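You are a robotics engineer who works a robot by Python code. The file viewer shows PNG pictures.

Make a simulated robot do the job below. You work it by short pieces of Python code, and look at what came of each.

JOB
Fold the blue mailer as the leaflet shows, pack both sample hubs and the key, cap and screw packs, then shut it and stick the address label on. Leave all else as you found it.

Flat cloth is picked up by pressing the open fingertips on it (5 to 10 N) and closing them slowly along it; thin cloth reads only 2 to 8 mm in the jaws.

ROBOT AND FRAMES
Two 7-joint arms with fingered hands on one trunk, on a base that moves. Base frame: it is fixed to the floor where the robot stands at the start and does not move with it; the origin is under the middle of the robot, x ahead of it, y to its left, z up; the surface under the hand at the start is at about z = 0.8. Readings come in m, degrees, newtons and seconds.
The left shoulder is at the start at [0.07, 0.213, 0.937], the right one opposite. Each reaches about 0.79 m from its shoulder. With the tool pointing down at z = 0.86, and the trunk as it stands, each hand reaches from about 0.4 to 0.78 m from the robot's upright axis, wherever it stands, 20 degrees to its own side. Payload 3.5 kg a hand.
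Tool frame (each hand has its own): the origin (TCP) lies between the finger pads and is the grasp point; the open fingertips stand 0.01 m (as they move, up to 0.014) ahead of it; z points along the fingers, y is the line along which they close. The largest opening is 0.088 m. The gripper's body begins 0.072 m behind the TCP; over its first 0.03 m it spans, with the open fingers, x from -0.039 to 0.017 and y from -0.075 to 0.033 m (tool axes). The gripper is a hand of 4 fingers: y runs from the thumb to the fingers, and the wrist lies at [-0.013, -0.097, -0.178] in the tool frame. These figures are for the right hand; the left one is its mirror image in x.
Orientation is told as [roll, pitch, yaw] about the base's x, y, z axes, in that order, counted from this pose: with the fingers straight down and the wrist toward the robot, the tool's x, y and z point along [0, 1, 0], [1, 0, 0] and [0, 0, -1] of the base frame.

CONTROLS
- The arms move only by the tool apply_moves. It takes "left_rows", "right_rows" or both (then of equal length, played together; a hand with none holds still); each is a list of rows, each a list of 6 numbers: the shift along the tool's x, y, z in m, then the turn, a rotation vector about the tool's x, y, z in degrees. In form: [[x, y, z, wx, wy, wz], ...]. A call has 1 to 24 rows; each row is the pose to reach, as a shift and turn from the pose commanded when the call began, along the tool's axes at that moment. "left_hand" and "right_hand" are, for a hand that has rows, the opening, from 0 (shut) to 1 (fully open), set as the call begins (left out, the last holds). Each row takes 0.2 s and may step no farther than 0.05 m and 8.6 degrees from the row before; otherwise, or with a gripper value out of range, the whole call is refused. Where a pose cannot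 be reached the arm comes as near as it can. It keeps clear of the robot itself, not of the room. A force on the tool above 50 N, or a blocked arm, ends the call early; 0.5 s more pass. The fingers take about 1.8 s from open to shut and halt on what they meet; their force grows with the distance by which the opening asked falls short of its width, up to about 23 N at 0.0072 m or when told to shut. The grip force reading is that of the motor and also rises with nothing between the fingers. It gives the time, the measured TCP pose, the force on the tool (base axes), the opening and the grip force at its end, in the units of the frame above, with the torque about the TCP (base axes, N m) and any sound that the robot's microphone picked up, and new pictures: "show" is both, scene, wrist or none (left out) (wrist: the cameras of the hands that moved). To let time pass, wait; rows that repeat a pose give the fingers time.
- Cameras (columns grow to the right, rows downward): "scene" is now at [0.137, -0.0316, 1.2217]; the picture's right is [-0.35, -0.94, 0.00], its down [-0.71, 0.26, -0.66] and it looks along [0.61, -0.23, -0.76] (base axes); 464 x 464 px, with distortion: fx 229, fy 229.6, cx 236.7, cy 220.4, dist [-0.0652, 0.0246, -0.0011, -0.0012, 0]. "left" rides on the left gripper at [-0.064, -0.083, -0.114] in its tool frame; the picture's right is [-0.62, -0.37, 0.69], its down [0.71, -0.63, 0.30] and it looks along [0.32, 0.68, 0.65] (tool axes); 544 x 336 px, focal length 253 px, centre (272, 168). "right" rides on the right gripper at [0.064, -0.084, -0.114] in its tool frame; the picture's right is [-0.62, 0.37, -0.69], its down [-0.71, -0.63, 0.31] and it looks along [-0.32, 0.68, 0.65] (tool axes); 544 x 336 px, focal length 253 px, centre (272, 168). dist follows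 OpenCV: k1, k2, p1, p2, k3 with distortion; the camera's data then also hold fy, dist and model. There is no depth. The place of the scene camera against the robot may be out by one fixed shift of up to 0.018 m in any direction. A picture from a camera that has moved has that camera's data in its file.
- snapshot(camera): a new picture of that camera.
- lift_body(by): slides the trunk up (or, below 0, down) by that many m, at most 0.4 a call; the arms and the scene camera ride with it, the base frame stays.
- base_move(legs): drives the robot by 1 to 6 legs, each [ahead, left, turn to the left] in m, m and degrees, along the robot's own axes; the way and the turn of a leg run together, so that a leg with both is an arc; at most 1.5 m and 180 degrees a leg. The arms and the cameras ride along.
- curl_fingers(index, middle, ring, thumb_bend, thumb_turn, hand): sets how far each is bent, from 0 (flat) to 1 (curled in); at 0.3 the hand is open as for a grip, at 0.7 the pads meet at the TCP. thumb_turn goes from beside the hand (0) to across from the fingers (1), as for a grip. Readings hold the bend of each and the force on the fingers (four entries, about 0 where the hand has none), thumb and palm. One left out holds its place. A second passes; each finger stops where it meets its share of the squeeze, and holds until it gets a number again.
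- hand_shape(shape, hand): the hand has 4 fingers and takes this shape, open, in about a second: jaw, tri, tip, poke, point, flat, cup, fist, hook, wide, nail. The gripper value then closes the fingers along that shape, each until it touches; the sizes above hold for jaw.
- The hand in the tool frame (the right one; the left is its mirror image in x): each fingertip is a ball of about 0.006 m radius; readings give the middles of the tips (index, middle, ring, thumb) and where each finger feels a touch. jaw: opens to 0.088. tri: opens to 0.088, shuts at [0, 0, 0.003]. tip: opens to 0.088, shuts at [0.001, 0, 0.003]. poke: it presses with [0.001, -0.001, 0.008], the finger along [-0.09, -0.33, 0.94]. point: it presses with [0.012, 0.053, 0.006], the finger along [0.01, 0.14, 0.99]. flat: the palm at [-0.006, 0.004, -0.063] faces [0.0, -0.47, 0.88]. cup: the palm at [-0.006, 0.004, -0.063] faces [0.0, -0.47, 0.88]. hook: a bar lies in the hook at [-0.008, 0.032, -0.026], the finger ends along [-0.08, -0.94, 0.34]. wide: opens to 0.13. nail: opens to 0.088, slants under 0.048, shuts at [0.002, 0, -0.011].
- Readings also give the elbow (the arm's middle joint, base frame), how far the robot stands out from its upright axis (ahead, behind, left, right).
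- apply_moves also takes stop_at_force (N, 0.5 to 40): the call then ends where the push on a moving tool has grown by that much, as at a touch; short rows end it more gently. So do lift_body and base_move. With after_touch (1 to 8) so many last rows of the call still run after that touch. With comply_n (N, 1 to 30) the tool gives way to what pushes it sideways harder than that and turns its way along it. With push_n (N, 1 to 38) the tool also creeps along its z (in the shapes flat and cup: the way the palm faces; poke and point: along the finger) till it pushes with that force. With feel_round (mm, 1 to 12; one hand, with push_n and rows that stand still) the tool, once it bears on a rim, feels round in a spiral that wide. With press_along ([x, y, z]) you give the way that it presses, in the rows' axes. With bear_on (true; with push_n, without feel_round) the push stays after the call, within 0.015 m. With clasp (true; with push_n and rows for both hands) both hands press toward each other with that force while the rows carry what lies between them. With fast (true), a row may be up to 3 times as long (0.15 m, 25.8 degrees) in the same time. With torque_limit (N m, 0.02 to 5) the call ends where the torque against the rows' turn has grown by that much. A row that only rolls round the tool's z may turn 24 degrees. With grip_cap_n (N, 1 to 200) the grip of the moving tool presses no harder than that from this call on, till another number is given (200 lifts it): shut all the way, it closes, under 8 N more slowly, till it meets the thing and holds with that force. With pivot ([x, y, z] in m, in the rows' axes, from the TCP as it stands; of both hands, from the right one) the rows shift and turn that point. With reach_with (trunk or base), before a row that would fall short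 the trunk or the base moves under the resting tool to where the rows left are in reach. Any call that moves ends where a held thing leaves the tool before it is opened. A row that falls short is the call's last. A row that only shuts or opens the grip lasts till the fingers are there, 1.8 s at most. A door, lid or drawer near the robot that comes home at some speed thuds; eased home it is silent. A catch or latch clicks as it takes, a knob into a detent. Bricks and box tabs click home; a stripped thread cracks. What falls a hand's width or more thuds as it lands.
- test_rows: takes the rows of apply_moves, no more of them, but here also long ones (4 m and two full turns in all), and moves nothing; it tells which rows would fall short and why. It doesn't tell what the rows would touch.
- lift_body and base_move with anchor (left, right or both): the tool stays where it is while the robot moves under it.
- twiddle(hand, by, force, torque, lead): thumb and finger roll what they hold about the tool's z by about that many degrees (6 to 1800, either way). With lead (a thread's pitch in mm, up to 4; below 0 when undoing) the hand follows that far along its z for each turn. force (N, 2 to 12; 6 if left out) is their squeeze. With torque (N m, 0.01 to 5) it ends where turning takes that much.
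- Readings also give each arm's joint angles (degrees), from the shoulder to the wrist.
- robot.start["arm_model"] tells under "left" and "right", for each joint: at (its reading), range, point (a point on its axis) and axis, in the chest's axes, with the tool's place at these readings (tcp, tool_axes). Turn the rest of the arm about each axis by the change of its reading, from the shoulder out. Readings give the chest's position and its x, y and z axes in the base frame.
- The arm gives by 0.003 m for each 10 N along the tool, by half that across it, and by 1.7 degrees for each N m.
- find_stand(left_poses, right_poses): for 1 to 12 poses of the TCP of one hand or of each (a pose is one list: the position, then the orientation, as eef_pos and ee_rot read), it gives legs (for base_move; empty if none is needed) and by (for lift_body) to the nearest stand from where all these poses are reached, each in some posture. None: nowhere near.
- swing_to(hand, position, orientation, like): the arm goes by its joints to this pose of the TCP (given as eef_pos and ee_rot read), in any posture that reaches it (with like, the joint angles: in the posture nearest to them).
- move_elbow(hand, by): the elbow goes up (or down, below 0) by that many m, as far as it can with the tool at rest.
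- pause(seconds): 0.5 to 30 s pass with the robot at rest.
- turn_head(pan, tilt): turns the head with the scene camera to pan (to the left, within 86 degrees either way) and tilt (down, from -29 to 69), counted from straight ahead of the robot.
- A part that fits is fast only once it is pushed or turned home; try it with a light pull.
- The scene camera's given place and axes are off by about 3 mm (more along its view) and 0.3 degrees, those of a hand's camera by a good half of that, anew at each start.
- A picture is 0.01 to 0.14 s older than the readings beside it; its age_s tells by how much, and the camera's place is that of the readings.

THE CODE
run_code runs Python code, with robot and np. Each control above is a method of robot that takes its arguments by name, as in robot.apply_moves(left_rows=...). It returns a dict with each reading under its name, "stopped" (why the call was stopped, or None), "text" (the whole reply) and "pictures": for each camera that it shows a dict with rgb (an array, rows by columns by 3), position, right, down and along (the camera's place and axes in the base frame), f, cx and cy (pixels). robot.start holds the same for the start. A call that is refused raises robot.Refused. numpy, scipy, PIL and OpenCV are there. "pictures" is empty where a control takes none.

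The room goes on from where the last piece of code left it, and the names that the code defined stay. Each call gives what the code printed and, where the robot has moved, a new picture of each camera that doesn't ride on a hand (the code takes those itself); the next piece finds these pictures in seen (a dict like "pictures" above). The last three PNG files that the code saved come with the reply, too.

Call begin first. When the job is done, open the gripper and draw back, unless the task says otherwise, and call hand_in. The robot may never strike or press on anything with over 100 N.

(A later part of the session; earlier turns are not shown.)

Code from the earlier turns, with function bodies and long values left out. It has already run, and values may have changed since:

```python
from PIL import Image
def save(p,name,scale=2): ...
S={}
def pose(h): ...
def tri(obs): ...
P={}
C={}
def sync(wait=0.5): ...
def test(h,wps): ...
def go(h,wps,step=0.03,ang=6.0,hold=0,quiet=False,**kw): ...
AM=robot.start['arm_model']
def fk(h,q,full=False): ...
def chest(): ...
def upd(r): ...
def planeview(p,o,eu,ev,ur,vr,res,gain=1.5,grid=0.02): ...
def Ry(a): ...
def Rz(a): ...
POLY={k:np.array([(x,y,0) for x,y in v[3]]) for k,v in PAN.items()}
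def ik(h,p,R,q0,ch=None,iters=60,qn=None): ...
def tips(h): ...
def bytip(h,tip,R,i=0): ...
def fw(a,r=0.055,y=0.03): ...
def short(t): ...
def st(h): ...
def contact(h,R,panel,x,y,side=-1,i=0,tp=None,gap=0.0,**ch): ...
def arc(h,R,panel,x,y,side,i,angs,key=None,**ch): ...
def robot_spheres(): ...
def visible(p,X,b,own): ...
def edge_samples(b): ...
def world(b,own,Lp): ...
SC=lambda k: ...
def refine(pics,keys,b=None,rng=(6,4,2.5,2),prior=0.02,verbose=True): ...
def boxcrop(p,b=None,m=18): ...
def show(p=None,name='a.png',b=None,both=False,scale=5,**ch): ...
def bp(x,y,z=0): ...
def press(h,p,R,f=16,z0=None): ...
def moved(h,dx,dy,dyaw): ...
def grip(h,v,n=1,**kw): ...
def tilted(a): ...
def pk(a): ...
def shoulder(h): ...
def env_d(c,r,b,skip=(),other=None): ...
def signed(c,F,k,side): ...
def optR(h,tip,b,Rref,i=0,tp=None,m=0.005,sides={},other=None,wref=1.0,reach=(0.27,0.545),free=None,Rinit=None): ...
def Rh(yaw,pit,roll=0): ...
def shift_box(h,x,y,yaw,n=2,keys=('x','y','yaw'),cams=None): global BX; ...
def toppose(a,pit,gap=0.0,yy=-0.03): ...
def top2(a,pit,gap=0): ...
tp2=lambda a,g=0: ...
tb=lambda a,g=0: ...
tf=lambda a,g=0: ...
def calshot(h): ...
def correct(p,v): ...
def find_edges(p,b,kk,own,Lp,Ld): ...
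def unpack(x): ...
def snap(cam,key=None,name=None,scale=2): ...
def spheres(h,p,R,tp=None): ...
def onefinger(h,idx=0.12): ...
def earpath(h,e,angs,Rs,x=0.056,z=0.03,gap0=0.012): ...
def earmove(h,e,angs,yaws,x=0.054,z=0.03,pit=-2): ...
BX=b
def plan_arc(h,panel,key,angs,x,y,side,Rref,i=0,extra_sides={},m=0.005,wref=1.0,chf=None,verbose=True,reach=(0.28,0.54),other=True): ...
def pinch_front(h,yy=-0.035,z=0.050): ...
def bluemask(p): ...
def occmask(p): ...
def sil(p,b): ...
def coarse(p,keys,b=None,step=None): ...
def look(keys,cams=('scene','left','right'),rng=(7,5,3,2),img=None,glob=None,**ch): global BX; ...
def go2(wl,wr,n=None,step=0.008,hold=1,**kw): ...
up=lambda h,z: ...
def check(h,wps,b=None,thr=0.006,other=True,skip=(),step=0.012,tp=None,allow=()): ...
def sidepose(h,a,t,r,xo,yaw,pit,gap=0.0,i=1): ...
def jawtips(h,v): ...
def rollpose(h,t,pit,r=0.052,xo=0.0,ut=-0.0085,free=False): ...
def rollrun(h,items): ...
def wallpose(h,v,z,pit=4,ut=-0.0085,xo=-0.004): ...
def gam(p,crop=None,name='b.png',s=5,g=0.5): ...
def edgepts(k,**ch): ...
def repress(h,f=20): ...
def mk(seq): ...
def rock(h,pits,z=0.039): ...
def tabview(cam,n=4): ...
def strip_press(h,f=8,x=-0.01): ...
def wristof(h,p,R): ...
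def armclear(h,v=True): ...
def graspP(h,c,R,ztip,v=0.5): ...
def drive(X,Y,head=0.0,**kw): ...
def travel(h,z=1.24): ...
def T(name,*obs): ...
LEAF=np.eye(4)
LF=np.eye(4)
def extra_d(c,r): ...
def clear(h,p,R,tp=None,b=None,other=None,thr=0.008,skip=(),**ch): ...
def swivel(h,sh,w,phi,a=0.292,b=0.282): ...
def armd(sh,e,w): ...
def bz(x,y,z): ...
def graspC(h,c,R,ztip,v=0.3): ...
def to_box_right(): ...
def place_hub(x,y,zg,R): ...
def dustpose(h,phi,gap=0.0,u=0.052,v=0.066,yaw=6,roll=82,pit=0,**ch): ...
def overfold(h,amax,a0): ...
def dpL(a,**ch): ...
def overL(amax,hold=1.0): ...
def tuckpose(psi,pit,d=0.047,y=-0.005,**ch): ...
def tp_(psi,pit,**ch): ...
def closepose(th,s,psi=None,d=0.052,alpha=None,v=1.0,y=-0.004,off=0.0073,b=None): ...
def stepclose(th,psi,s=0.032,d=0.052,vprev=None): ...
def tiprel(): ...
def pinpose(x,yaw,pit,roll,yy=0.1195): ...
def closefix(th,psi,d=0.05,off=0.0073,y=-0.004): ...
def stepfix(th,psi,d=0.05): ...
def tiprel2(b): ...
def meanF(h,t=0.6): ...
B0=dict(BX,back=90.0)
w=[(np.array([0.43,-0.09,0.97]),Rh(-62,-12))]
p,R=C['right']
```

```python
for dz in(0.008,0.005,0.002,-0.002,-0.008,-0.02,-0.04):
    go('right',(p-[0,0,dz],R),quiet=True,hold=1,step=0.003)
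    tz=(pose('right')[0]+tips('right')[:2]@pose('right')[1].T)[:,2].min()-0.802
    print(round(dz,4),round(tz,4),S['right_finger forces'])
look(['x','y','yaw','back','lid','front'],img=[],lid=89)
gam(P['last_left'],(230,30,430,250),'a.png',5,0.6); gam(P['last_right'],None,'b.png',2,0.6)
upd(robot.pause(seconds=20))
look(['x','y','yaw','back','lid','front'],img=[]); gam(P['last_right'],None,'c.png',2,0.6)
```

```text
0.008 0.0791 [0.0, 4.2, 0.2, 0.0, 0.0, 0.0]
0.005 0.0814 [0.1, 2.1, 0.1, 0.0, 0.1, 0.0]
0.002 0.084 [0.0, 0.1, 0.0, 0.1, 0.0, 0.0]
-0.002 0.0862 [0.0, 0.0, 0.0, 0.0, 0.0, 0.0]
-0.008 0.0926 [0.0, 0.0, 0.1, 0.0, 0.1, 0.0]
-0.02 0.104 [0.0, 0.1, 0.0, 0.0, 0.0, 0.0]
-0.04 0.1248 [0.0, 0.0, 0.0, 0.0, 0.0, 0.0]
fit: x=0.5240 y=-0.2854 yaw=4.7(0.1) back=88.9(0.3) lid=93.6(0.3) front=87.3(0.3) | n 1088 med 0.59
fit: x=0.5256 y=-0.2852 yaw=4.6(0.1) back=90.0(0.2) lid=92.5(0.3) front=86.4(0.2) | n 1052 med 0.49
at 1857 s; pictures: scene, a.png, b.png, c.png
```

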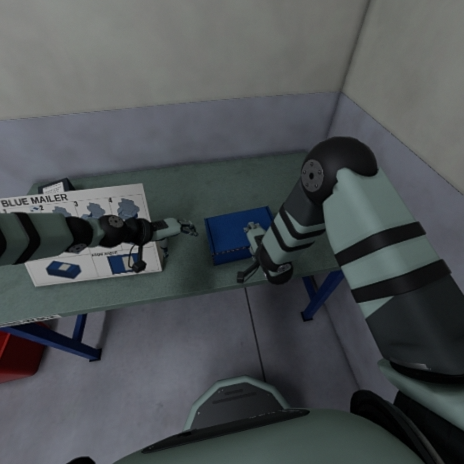

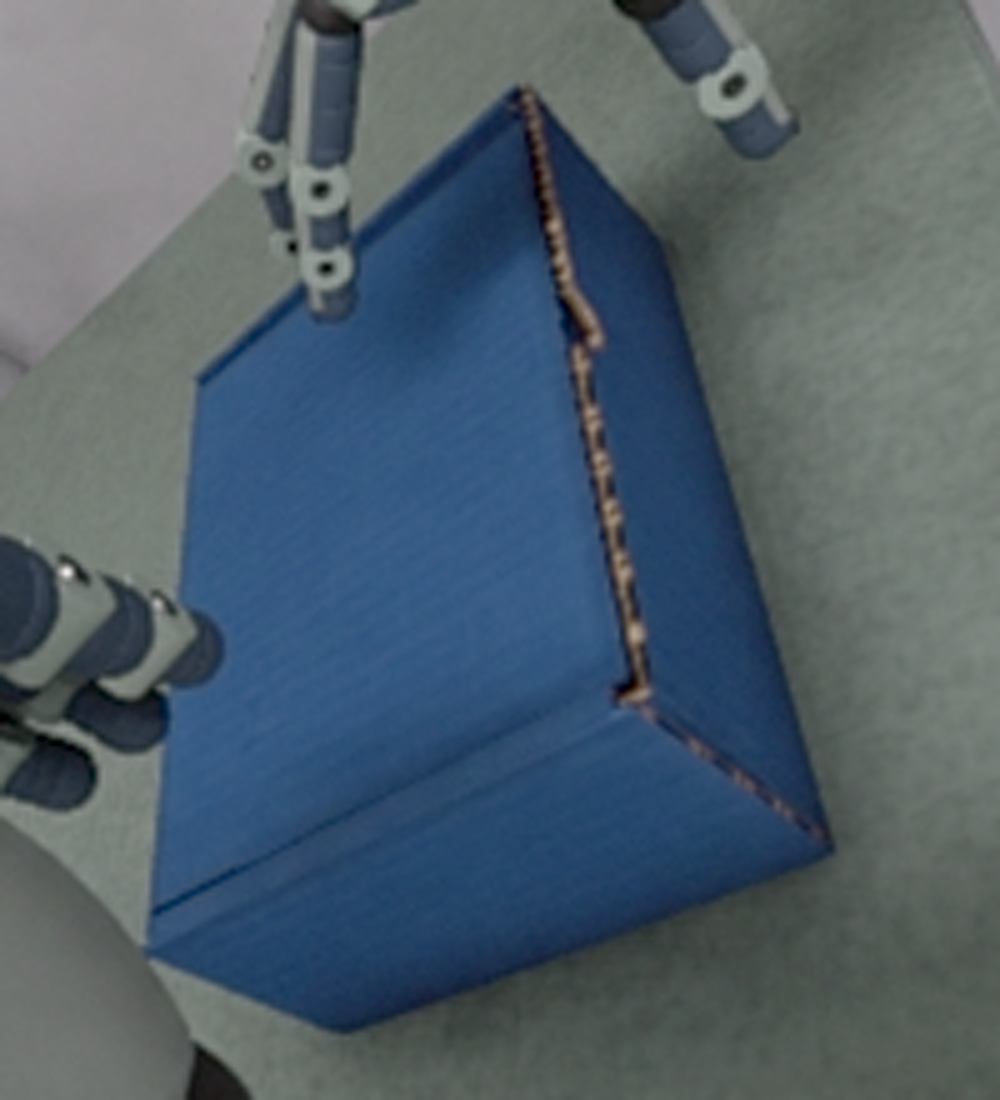

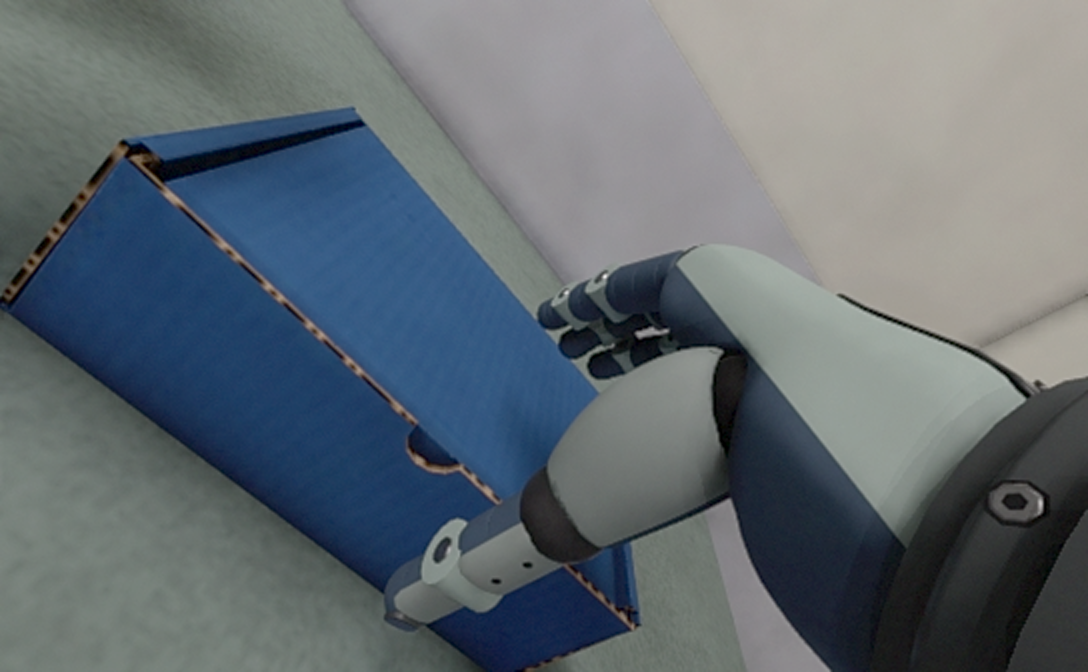

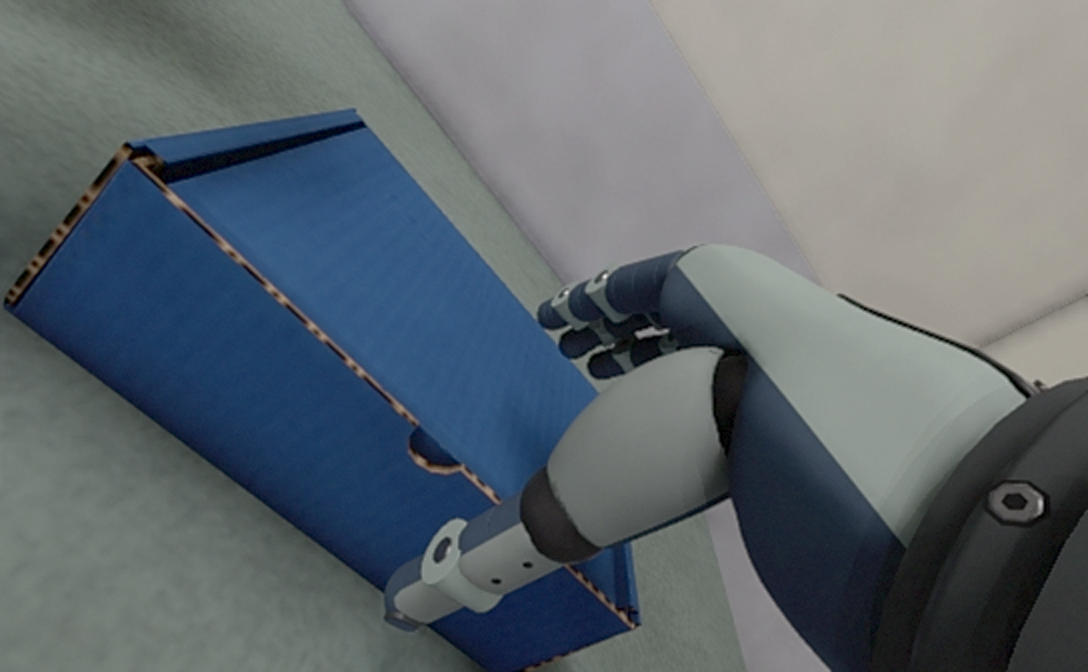

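```python
w=[(np.array([0.42,-0.42,1.05]),Rh(15,-15)),(np.array([0.47,-0.45,1.12]),Rh(10,-15))]
if check('right',w): go('right',w,quiet=True); armclear('right')
def leafview(p,ur=(-0.215,0.215),vr=(-0.305,0.0),res=0.0004,gain=1.3):
    n=LEAF[:3,2]; return planeview(p,LEAF[:3,3],-LEAF[:3,1],-LEAF[:3,0],ur,vr,res,gain,grid=1.0)
for k in('lA','lB','lC'): print(k,P[k]['position'].round(3),P[k]['along'].round(2))
w=[(np.array([0.39,-0.02,1.0]),Rh(-35,-8)),(np.array([0.385,0.165,0.935]),Rh(-12,-5))]
if check('left',w,thr=0.03):
    for x in w: go('left',x,quiet=True,hold=1); armclear('left')
    p=snap('left','lL','b.png',2)
    Image.fromarray(leafview(p,(-0.03,0.215),(-0.2,0.0),0.00022)).save('a.png')
```

```text
every row is in reach 
 arm right elbow [ 0.15 -0.39  1.46] {'box': 0.366, 'table': 0.419, 'leaf': 0.54, 'wall': 0.308} q [147.  -1. -28. 110. -37.  11. -16.]
lA [0.384 0.38  1.106] [ 0.75  0.07 -0.65]
lB [0.379 0.22  1.106] [ 0.75  0.08 -0.65]
lC [0.369 0.093 1.108] [ 0.75  0.08 -0.65]
   every row is in reach 
 arm left elbow [0.16 0.21 1.38] {'box': 0.348, 'table': 0.322, 'leaf': 0.266, 'wall': 0.826} q [134.  38.  21. 123.   4.  14. -58.]
 arm left elbow [0.1  0.29 1.33] {'box': 0.419, 'table': 0.268, 'leaf': 0.259, 'wall': 0.827} q [137.  57.   2. 115.   2.  16. -64.]
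at 1863 s; pictures: scene, b.png, a.png
```

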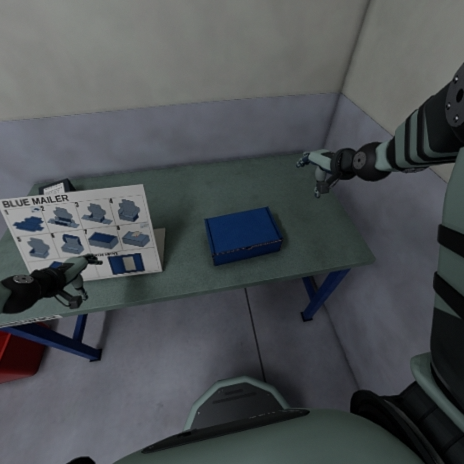

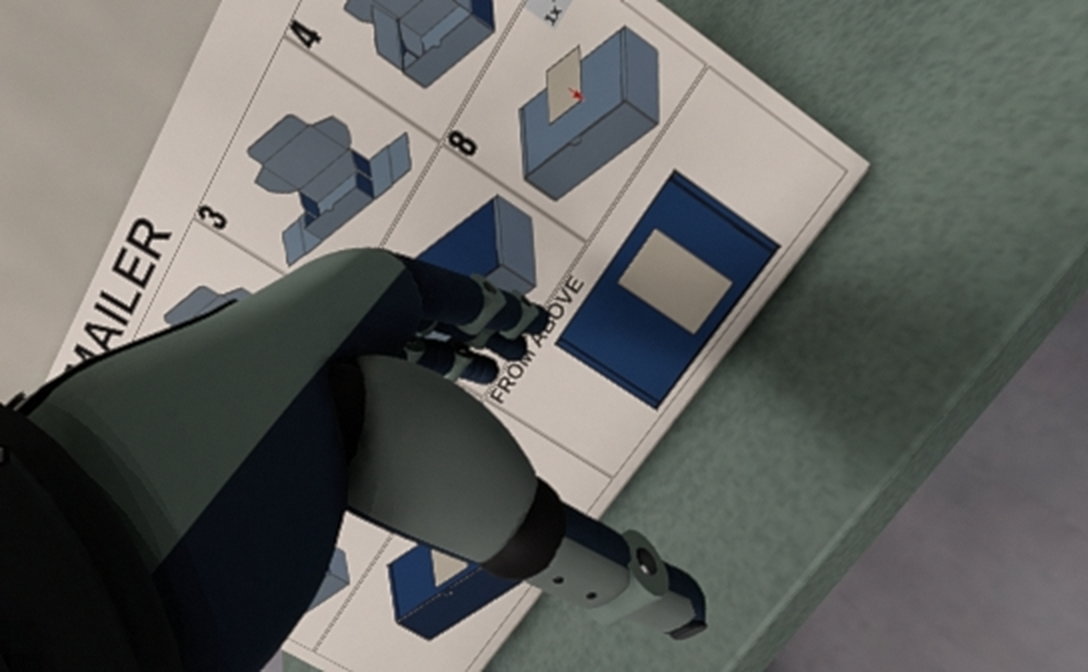

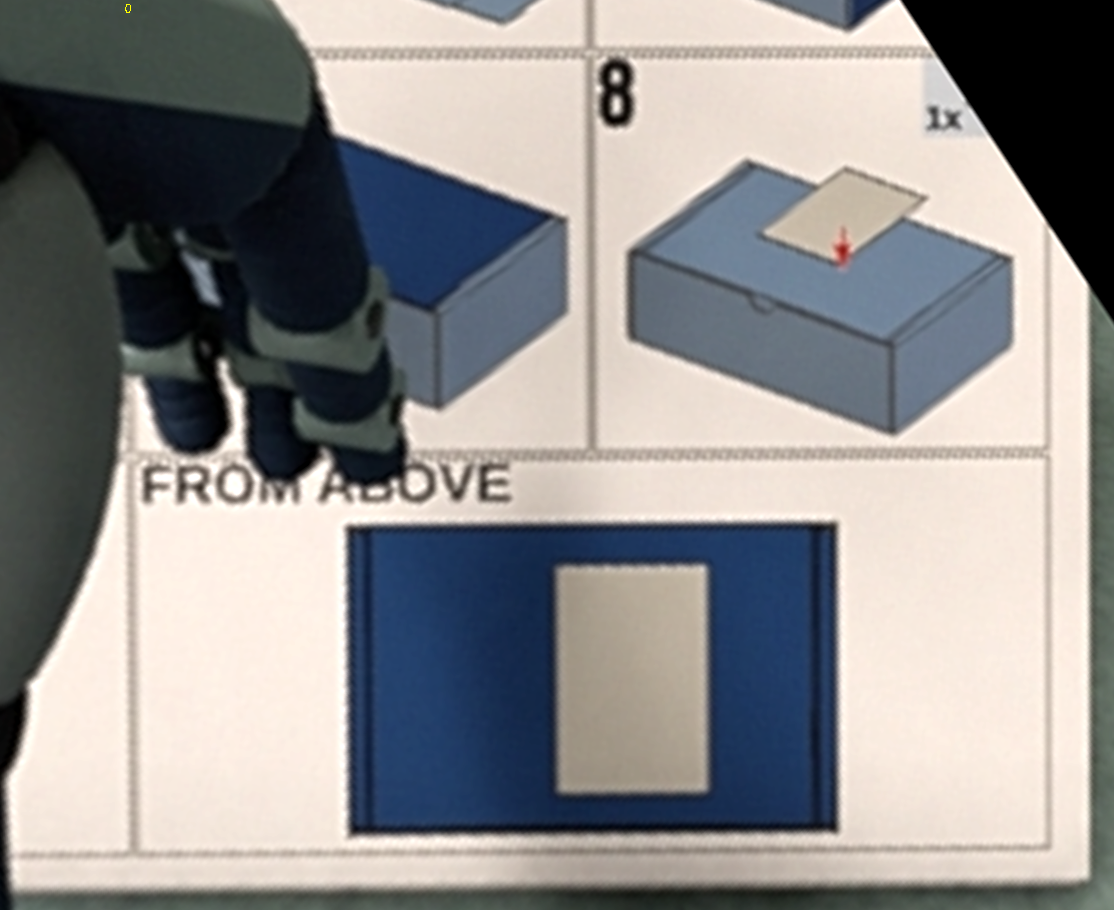

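```python
w=[(np.array([0.385,0.15,1.02]),Rh(-12,-5)),(np.array([0.44,0.12,1.16]),Rh(-5,-10)),travel('left',1.22)]
if check('left',w,thr=0.03):
    for x in w: go('left',x,quiet=True); armclear('left')
go('right',travel('right',1.22),quiet=True); armclear('right')
drive(0.0,0.30,0); drive(0.11,0.38,0)
r=upd(robot.turn_head(pan=0,tilt=45)); sync()
w=[(np.array([0.70,0.62,1.08]),Rh(-20,-15)),(np.array([0.72,0.58,0.96]),Rh(-35,-25)),(np.array([0.735,0.545,0.885]),Rh(-35,-45))]
if check('left',w,thr=0.03):
    go('left',w[0],quiet=True); armclear('left')
    go('left',w[1],quiet=True,hold=2); armclear('left'); snap('left','lM','a.png',2)
    print(short(test('left',[w[2]])))
    go('left',w[2],quiet=True,hold=2,step=0.015); armclear('left'); snap('left','lN','b.png',2)
```

```text
every row is in reach 
 arm left elbow [0.07 0.28 1.38] {'box': 0.456, 'table': 0.351, 'leaf': 0.3, 'wall': 0.827} q [156.  53.  -0. 121.  14.   9. -55.]
 arm left elbow [0.06 0.22 1.44] {'box': 0.51, 'table': 0.474, 'leaf': 0.339, 'wall': 0.827} q [164.  39.  12. 114.  25.  -2. -34.]
 arm left elbow [0.08 0.18 1.47] {'box': 0.52, 'table': 0.52, 'leaf': 0.352, 'wall': 0.826} q [161.  30.  19. 106.  28.  -3. -24.]
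 arm right elbow [ 0.1  -0.34  1.49] {'box': 0.455, 'table': 0.518, 'leaf': 0.547, 'wall': 0.35} q [158. -11. -26. 106. -28.  -2.   4.]
drive None [0.002 0.298 1.231] -0.0 
drive None [0.111 0.379 1.229] -0.1 
   every row is in reach 
 arm left elbow [0.34 0.77 1.4 ] {'box': 0.824, 'table': 0.385, 'leaf': 0.258, 'wall': 1.378} q [141.  38.  15. 105.   4.   5. -48.]
 arm left elbow [0.41 0.77 1.29] {'box': 0.82, 'table': 0.241, 'leaf': 0.213, 'wall': 1.378} q [111.  38.  19.  91. -27.   6. -69.]
every row is in reach
 arm left elbow [0.42 0.74 1.15] {'box': 0.782, 'table': 0.103, 'leaf': 0.196, 'wall': 1.377} q [ 78.  32.  31.  67. -56.  11. -78.]
at 1882 s; pictures: scene, a.png, b.png
```

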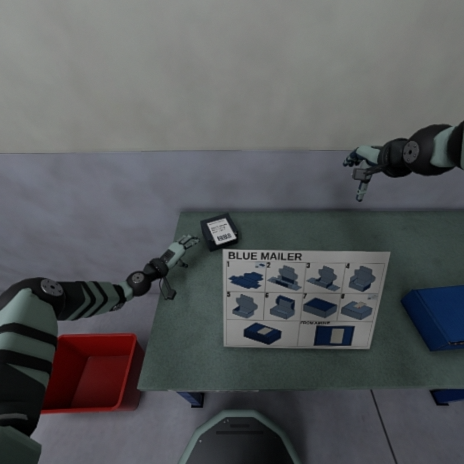

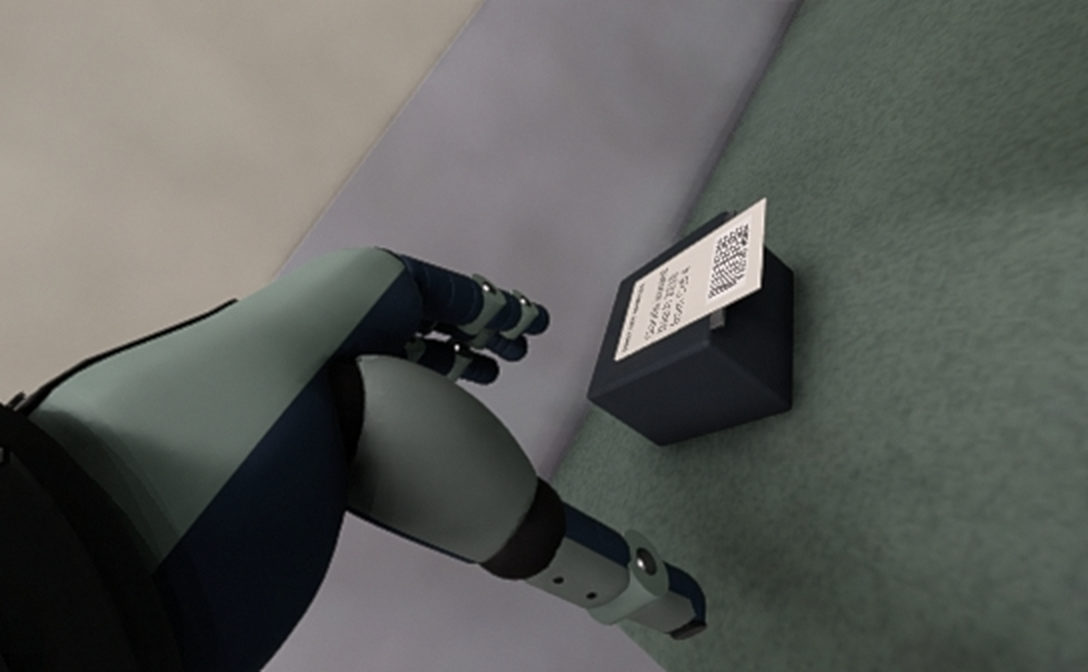

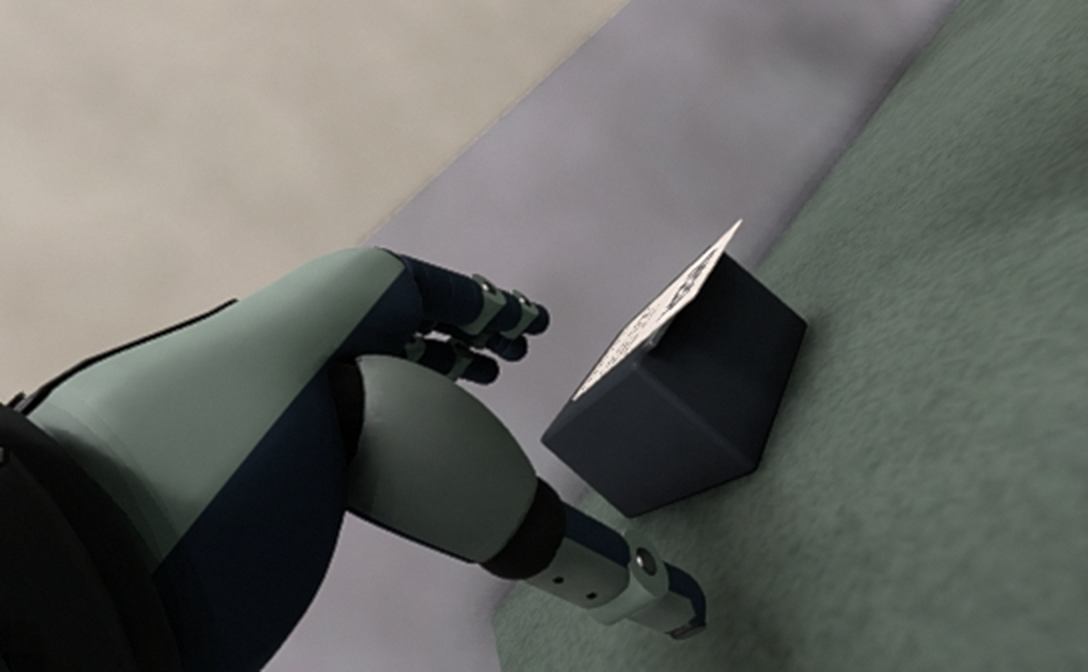

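```python
p=snap('left','lO','a.png',2)
p=snap('scene','sO','b.png',2)
save(P['lM'],'c.png',2)
st('left'); print(C['left'][0], S['left_ee_rot'])
```

```text
left p [0.737  0.5438 0.884 ] rot [  0.1 -44.9 -35.2] F [-0.6  -0.62  0.3 ] T [-0.01 -0.01  0.  ] ff [0.1, 0.0, 0.0, 0.0, 0.1, 0.0] gap 0.0831
[0.735 0.545 0.885] [  0.1 -44.9 -35.2]
at 1882 s; pictures: a.png, b.png, c.png
```

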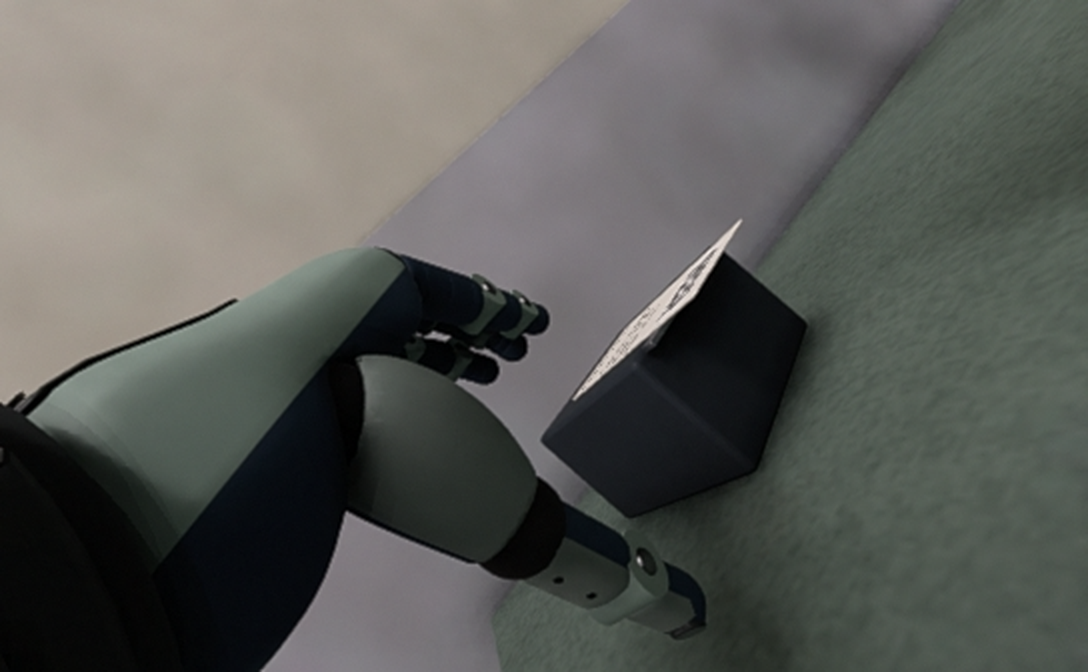

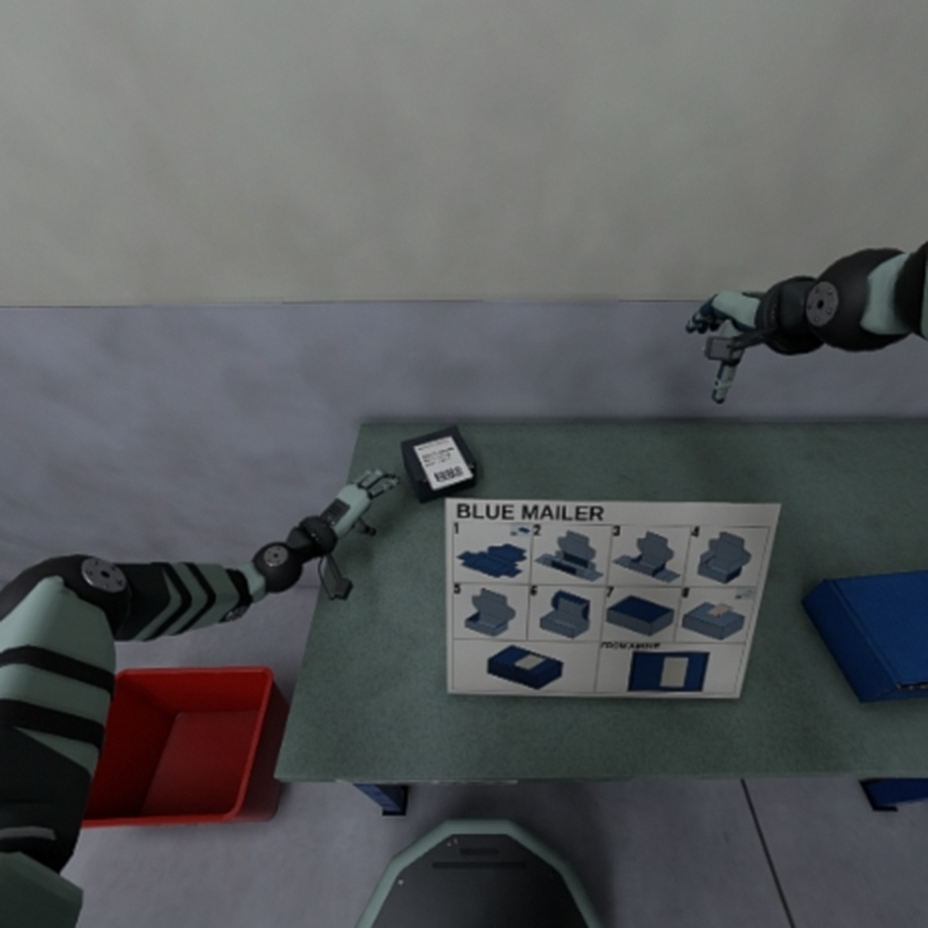

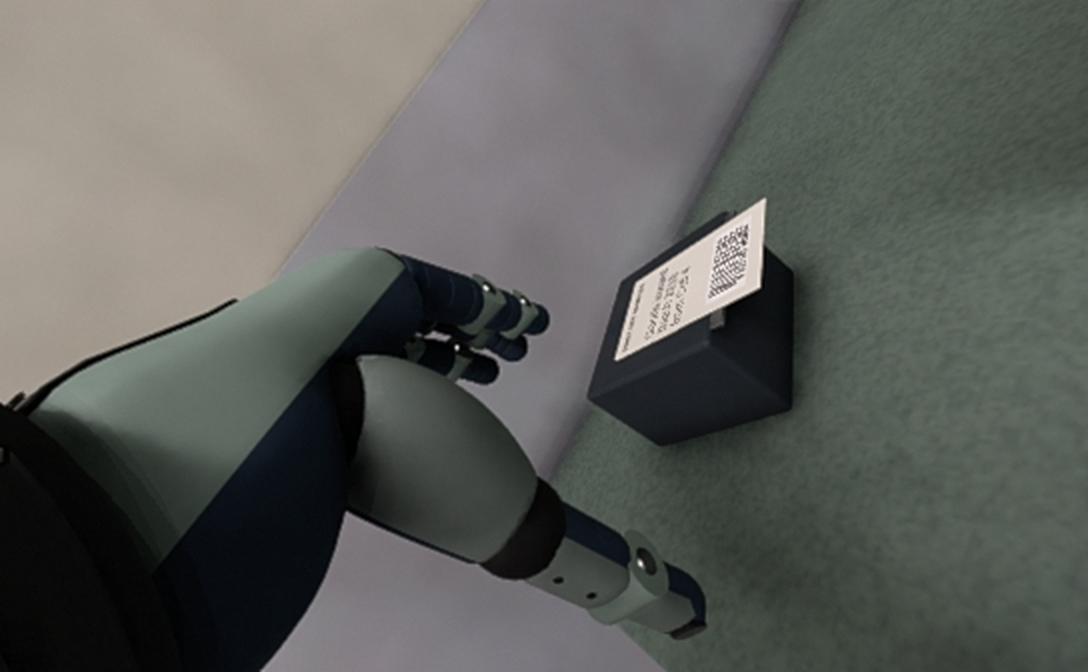

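```python
gam(P['lO'],(255,90,425,270),'a.png',6,0.55)
gam(P['lM'],(275,80,425,240),'b.png',6,0.55)
gam(P['sO'],(190,200,250,260),'c.png',14,0.6)
A=T('nr',('lM',766,199),('lO',742,220))
A=T('fl',('lM',616,360),('lO',575,401))
print(P['lO']['position'],P['lM']['position'], [k for k in P if k[0] in 'ls'][-12:])
```

```text
nr [0.8105 0.3901 0.8759] [0.3 0.3]
fl [0.8902 0.5029 0.8742] [0.6 0.6]
[0.5885 0.5727 0.9067] [0.5846 0.5987 1.0274] ['sB', 'lF', 'lG', 'lH', 'lI', 'lJ', 'lK', 'lL', 'lM', 'lN', 'lO', 'sO']
at 1882 s; pictures: a.png, b.png, c.png
```

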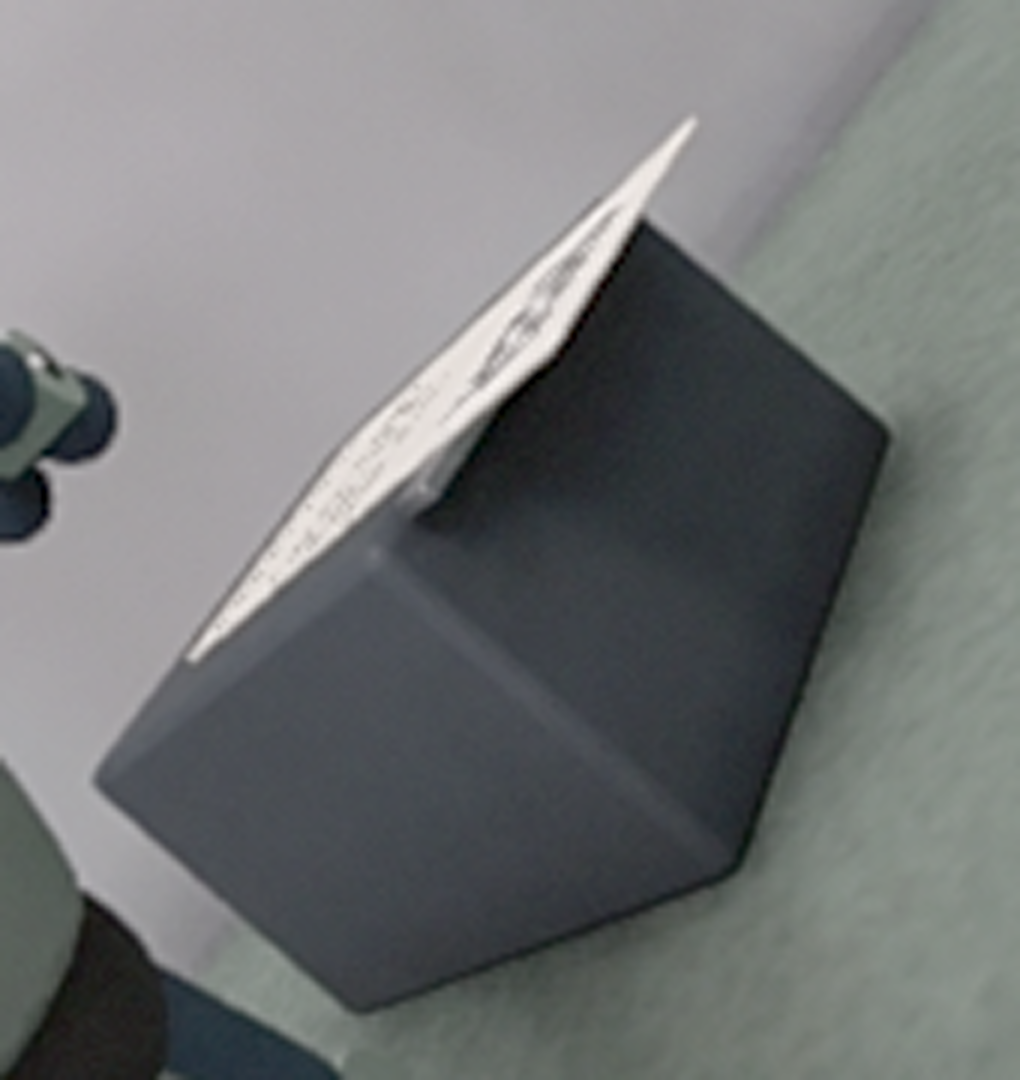

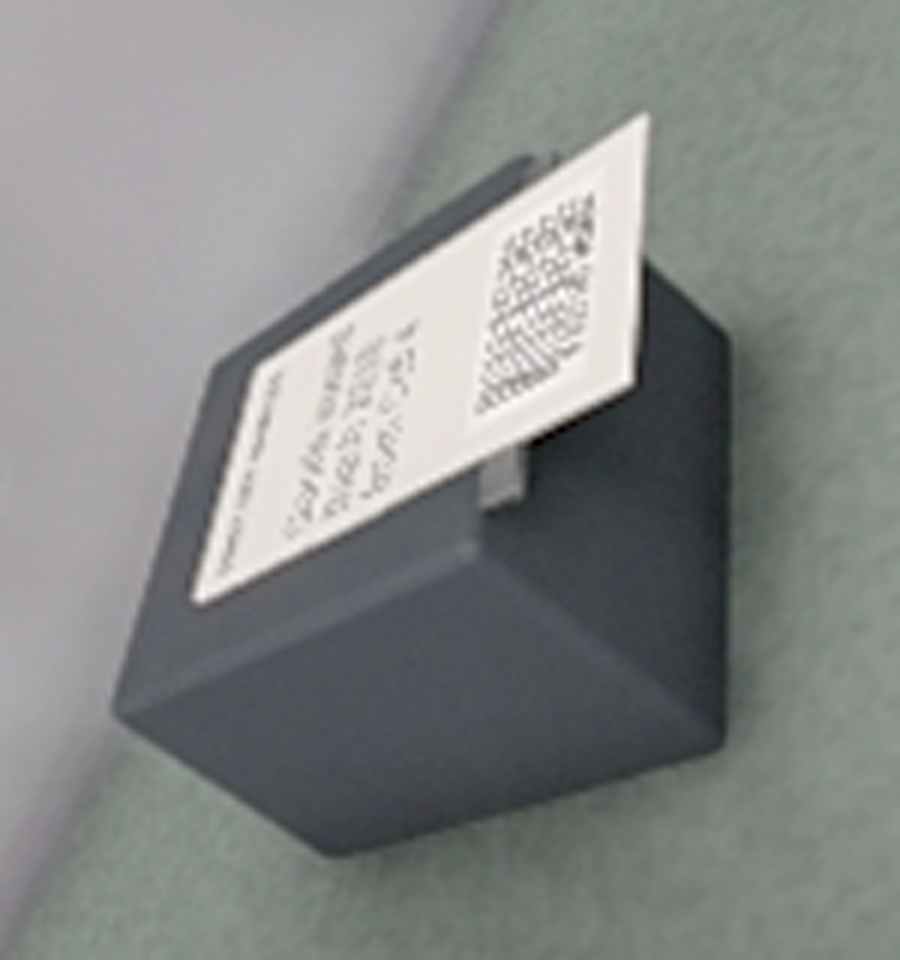

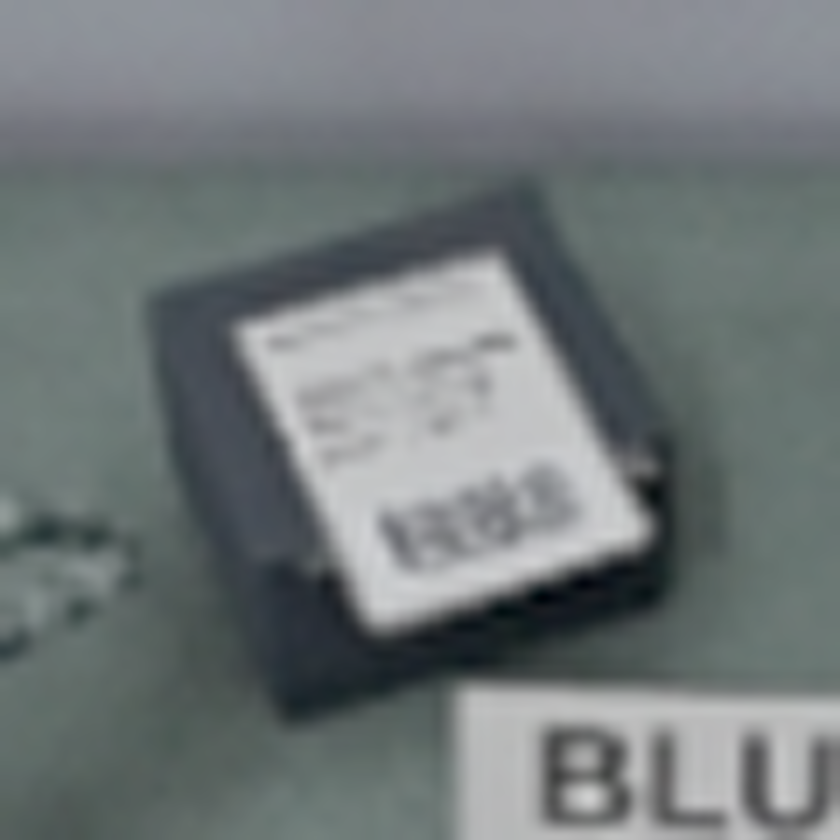

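```python
def z6(k,u,v,c,s=6): return (P[k],c[0]+(u+0.5)/s-0.5,c[1]+(v+0.5)/s-0.5)
cO=(255,90);cM=(275,80);cS=(190,200)
pts={'nr':((695,118),(647,114),(662,535)),'nl':((557,355),(633,386),(372,640)),'fl':((192,661),(194,603),(232,325)),'fr':((335,450),(256,367),(497,248)),
'barF':((440,495),(524,495),None),'topNL':((375,553),(472,550),None),'topFL':((95,778),(113,713),(145,297)),'botFL':((362,1013),(330,857),None),'botNL':((738,868),(722,748),(285,725)),'botNR':((890,437),(732,340),None)}
LP={}
for k,(a,b,c) in pts.items():
    ob=[z6('lO',*a,cO),z6('lM',*b,cM)]
    X,e=tri(ob); s='%s %s %s'%(k,X.round(4),np.round(np.array(e)*1000,1))
    if c:
        X,e=tri(ob+[z6('sO',*c,cS,14)]); s+='  +scene %s %s'%(X.round(4),np.round(np.array(e)*1000,1))
    LP[k]=X; print(s)
for a,b in [('nr','nl'),('fl','fr'),('nl','fl'),('nr','fr')]: print(a,b,np.linalg.norm(LP[a]-LP[b]).round(4),np.degrees(np.arctan2(*(LP[b]-LP[a])[[1,0]])).round(1))
print(LF)
```

```text
nr [0.8109 0.3894 0.8764] [0.4 0.4]  +scene [0.8128 0.3875 0.8757] [0.7 0.5 0.3]
nl [0.782  0.4594 0.8743] [0.1 0.1]  +scene [0.7783 0.4617 0.8756] [0.7 1.2 0.6]
fl [0.8902 0.5035 0.8751] [0.1 0.1]  +scene [0.8882 0.5055 0.8766] [1.9 1.4 3.1]
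fr [0.9148 0.4362 0.8785] [1.7 1.7]  +scene [0.9192 0.4344 0.8777] [1.8 2.1 0.6]
barF [0.7998 0.4793 0.8719] [0.4 0.4]
topNL [0.8049 0.4915 0.8732] [0.2 0.2]
topFL [0.9038 0.5327 0.8737] [0.1 0.1]  +scene [0.9033 0.5334 0.8742] [0.9 0.5 1.4]
botFL [0.9087 0.5318 0.7992] [0.1 0.1]
botNL [0.8063 0.491  0.8005] [0.2 0.2]  +scene [0.8052 0.4921 0.802 ] [1.1 0.4 1.6]
botNR [0.8503 0.384  0.8012] [0.5 0.5]
nr nl 0.0818 114.9
fl fr 0.0776 -66.4
nl fl 0.1182 21.7
nr fr 0.1162 23.8
[[ 0.9199 -0.3922  0.      0.845 ]
 [ 0.3922  0.9199  0.      0.4471]
 [ 0.      0.      1.      0.8817]
 [ 0.      0.      0.      1.    ]]
at 1882 s; pictures: none, as the robot has not moved
```

```python
am=robot.start['arm_model']['left']
print(am)
print(S['left_joint angles'], S['left_fingertips'])
print({k:np.array(v).round(3).tolist() for k,v in POLY.items() if k in('lid','base')})
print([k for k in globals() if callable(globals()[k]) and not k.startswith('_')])
```

```text
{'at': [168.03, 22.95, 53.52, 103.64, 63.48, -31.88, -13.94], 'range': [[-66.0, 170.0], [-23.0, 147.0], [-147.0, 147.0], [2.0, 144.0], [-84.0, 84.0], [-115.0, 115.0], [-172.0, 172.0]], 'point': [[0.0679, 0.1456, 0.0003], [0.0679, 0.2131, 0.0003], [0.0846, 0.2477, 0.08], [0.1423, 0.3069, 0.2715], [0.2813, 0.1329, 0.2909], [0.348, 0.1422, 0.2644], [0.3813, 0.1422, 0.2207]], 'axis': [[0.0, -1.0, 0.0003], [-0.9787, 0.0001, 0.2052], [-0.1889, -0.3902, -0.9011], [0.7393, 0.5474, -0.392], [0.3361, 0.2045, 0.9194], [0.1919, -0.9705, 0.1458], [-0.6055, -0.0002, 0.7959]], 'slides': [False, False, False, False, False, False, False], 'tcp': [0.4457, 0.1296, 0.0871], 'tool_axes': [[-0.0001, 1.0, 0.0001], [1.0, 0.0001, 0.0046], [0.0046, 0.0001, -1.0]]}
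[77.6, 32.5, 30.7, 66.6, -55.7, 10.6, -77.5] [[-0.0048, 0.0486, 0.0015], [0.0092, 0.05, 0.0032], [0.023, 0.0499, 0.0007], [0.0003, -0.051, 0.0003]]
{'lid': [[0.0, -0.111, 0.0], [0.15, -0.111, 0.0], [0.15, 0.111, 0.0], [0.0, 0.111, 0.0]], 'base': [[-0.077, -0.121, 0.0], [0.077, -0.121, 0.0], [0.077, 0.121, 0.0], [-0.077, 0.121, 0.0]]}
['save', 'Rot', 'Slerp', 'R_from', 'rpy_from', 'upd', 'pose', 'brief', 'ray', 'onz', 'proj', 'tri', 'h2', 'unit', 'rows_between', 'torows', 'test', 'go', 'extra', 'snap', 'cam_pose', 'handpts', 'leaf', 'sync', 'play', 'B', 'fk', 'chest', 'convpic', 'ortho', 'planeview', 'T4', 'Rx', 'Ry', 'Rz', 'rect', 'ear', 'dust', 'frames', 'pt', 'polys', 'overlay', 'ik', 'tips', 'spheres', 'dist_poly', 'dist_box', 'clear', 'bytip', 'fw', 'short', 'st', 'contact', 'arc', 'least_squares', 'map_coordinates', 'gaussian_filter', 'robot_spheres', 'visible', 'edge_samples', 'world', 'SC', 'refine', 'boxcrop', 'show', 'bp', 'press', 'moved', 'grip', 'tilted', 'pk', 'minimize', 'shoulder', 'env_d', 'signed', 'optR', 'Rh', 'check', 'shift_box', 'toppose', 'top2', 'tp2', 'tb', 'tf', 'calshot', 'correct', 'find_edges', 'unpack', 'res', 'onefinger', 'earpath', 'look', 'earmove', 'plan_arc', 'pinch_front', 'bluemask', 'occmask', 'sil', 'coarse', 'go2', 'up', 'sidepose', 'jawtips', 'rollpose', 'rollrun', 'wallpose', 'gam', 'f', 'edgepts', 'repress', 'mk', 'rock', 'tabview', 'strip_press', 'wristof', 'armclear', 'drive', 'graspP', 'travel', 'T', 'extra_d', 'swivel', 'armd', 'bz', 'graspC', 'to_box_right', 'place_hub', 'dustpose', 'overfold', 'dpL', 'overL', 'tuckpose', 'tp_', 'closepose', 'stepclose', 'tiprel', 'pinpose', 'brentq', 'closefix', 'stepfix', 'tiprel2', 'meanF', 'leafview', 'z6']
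at 1882 s; pictures: none, as the robot has not moved
```

```python
RU0=np.array([[0,-1,0],[0,0,-1],[1,0,0.]]).T
def Ru(yaw,down=0): return Rz(yaw)@Ry(down)@RU0
print(Ru(0,20).round(2))
rng_=np.random.default_rng(0)
def sols(h,p,R,ch=None,n=40):
    rg=np.array(AM[h]['range']);out=[]
    for _ in range(n):
        q,e,el=ik(h,p,R,rng_.uniform(rg[:,0],rg[:,1]),ch=ch)
        if e<1e-3: out.append((float(np.minimum(q-rg[:,0],rg[:,1]-q).min()),q,el))
    out.sort(key=lambda s:-s[0]); return out
LH=22.7; LU=Rz(LH)@[1,0,0]; LV=Rz(LH)@[0,1,0]; LNL=np.array([0.7815,0.4598,0.875])
pg=LNL+0.013*LU-0.018*LV
for yw in(-10,-22,-35,-50):
    s=sols('left',pg,Ru(yw)); print('pick',yw,len(s))
    for m,q,el in s[:3]: print('   ',round(m),q.round(),el.round(2))
cp,cR=chest()
for yw in(-40,):
  for ch in[(-0.1,-0.2,1.2),(-0.1,-0.2,1.05),(-0.1,-0.1,1.2),(-0.2,-0.2,1.2)]:
    R=Rz(4.6)@Ry(18)@Rz(-4.6)@Ru(yw)
    s=sols('left',bz(-0.042,0.0,0.91),R,ch=(np.array(ch),np.eye(3))); print('place',yw,ch,len(s))
    for m,q,el in s[:3]: print('   ',round(m),q.round(),el.round(2))
```

```text
[[ 0.   -0.34  0.94]
 [-1.    0.    0.  ]
 [ 0.   -0.94 -0.34]]
pick -10 23
    41 [61. 18. 91. 64. 11. 37. 92.] [0.43 0.66 1.09]
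    41 [ 55.  18. 102.  64.  10.  39.  80.] [0.42 0.66 1.07]
    41 [ 54.  18. 104.  64.   9.  39.  77.] [0.42 0.66 1.06]
pick -22 26
    45 [60. 22. 94. 64. 12. 25. 81.] [0.42 0.68 1.09]
    45 [59. 22. 96. 64. 13. 25. 79.] [0.42 0.68 1.08]
    45 [58. 22. 98. 64. 13. 25. 78.] [0.42 0.68 1.08]
pick -35 17
    47 [61. 24. 94. 60. 16.  8. 73.] [0.43 0.69 1.1 ]
    45 [74. 22. 66. 61.  4.  5. 95.] [0.45 0.68 1.14]
    44 [ 57.  24. 103.  59.  19.  10.  66.] [0.42 0.68 1.08]
pick -50 27
    45 [ 68.  22.  83.  47.  15. -16.  71.] [0.44 0.67 1.12]
    44 [ 70.  21.  77.  48.  11. -16.  76.] [0.44 0.67 1.12]
    44 [ 70.  21.  75.  48.  10. -17.  77.] [0.44 0.67 1.12]
place -40 (-0.1, -0.2, 1.2) 17
    37 [ 75.  14.  90.  80.  41.  18. 108.] [0.25 0.06 1.12]
    37 [ 72.  14.  96.  79.  44.  20. 105.] [0.25 0.06 1.11]
    37 [ 79.  14.  84.  80.  37.  15. 113.] [0.26 0.06 1.14]
place -40 (-0.1, -0.2, 1.05) 13
    36 [107.  14.  75.  89.  41.   1. 136.] [0.25 0.06 1.13]
    34 [ 99.  15.  87.  87.  50.   5. 129.] [0.26 0.06 1.1 ]
    29 [114.  11.  63.  90.  31.  -3. 143.] [0.24 0.05 1.16]
place -40 (-0.1, -0.1, 1.2) 10
    17 [ 66.  -6. 108.  58.  46.  28.  93.] [0.24 0.06 1.09]
    14 [ 56.  -9. 126.  58.  47.  40.  75.] [0.22 0.05 1.05]
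    12 [ 93. -11.  56.  64.  23.   3. 139.] [0.25 0.03 1.2 ]
place -40 (-0.2, -0.2, 1.2) 14
    20 [ 84.  -3.  69.  40.  29. -13. 112.] [ 0.16 -0.03  1.16]
    19 [ 87.  -4.  58.  43.  21. -16. 123.] [ 0.16 -0.03  1.17]
    19 [ 88.  -4.  55.  43.  19. -17. 126.] [ 0.16 -0.03  1.17]
at 1882 s; pictures: none, as the robot has not moved
```

```python
wp=[(np.array([0.745,0.56,1.02]),C['left'][1])]
if check('left',wp): go('left',wp)
r=upd(robot.hand_shape(shape='tri',hand='left')); print(tips('left'),S['left_finger_gap'])
q0=np.array(S['left_joint angles'])
Rg=Ru(-22.3)
pre=pg-0.08*Rg[:,2]+[0,0,0.11]
q1,e,el=ik('left',pre,Rg,[70,25,70,70,0,15,90]); print(q0,q1.round(),e,el)
cp,cR=chest()
path=[]
for t in np.linspace(0,1,30)[1:]:
    p_,R_,pts_,_=fk('left',q0+(q1-q0)*t,True)
    p_=cp+cR@p_;R_=cR@R_; path.append((p_,R_))
    c,r_,nm=spheres('left',p_,R_)
    if int(t*29+.5)%3==0: print(round(t,2),p_.round(3),clear('left',p_,R_,thr=0.06),armd(shoulder('left'),cp+cR@pts_[3],wristof('left',p_,R_)),(c[:,0]+r_).max().round(3),(c[:,2]-r_).min().round(3))
```

```text
every row is in reach 
t=1883.5 stop=None
 left p=[0.7445 0.5585 1.0201] rot=[  0.2 -45.  -35.1] F=[ 0.31  0.56 -0.2 ] gap=0.0831 gf=0.0 err=[-0.5 -1.5  0.1] 0.1
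[[-0.0076  0.0479  0.0028]
 [ 0.007   0.05    0.0027]
 [ 0.0207 -0.0058 -0.0434]
 [-0.0003 -0.0501  0.0007]] 0.0824
[104.4  41.7  25.3  88.8 -44.6   9.8 -76.8] [ 83.  41.  77. 103.  23.  36. 107.] 0.00015594845443594544 [0.4178 0.7646 1.1926]
0.1 [0.741 0.537 1.009]  (0.196, 0.811) 0.79 0.972
0.21 [0.738 0.516 1.002]  (0.176, 0.791) 0.792 0.974
0.31 [0.736 0.499 0.998]  (0.157, 0.772) 0.791 0.983
0.41 [0.736 0.485 0.996]  (0.14, 0.755) 0.788 0.977
0.52 [0.736 0.475 0.995]  (0.124, 0.739) 0.785 0.964
0.62 [0.736 0.469 0.993]  (0.11, 0.725) 0.779 0.951
0.72 [0.736 0.467 0.991]  (0.099, 0.713) 0.77 0.94
0.83 [0.734 0.469 0.989] label:middle_tip 59 (0.09, 0.703) 0.759 0.931
0.93 [0.73  0.474 0.987] leaflet:flange 60 (0.084, 0.696) 0.747 0.927
at 1884 s; pictures: scene
```

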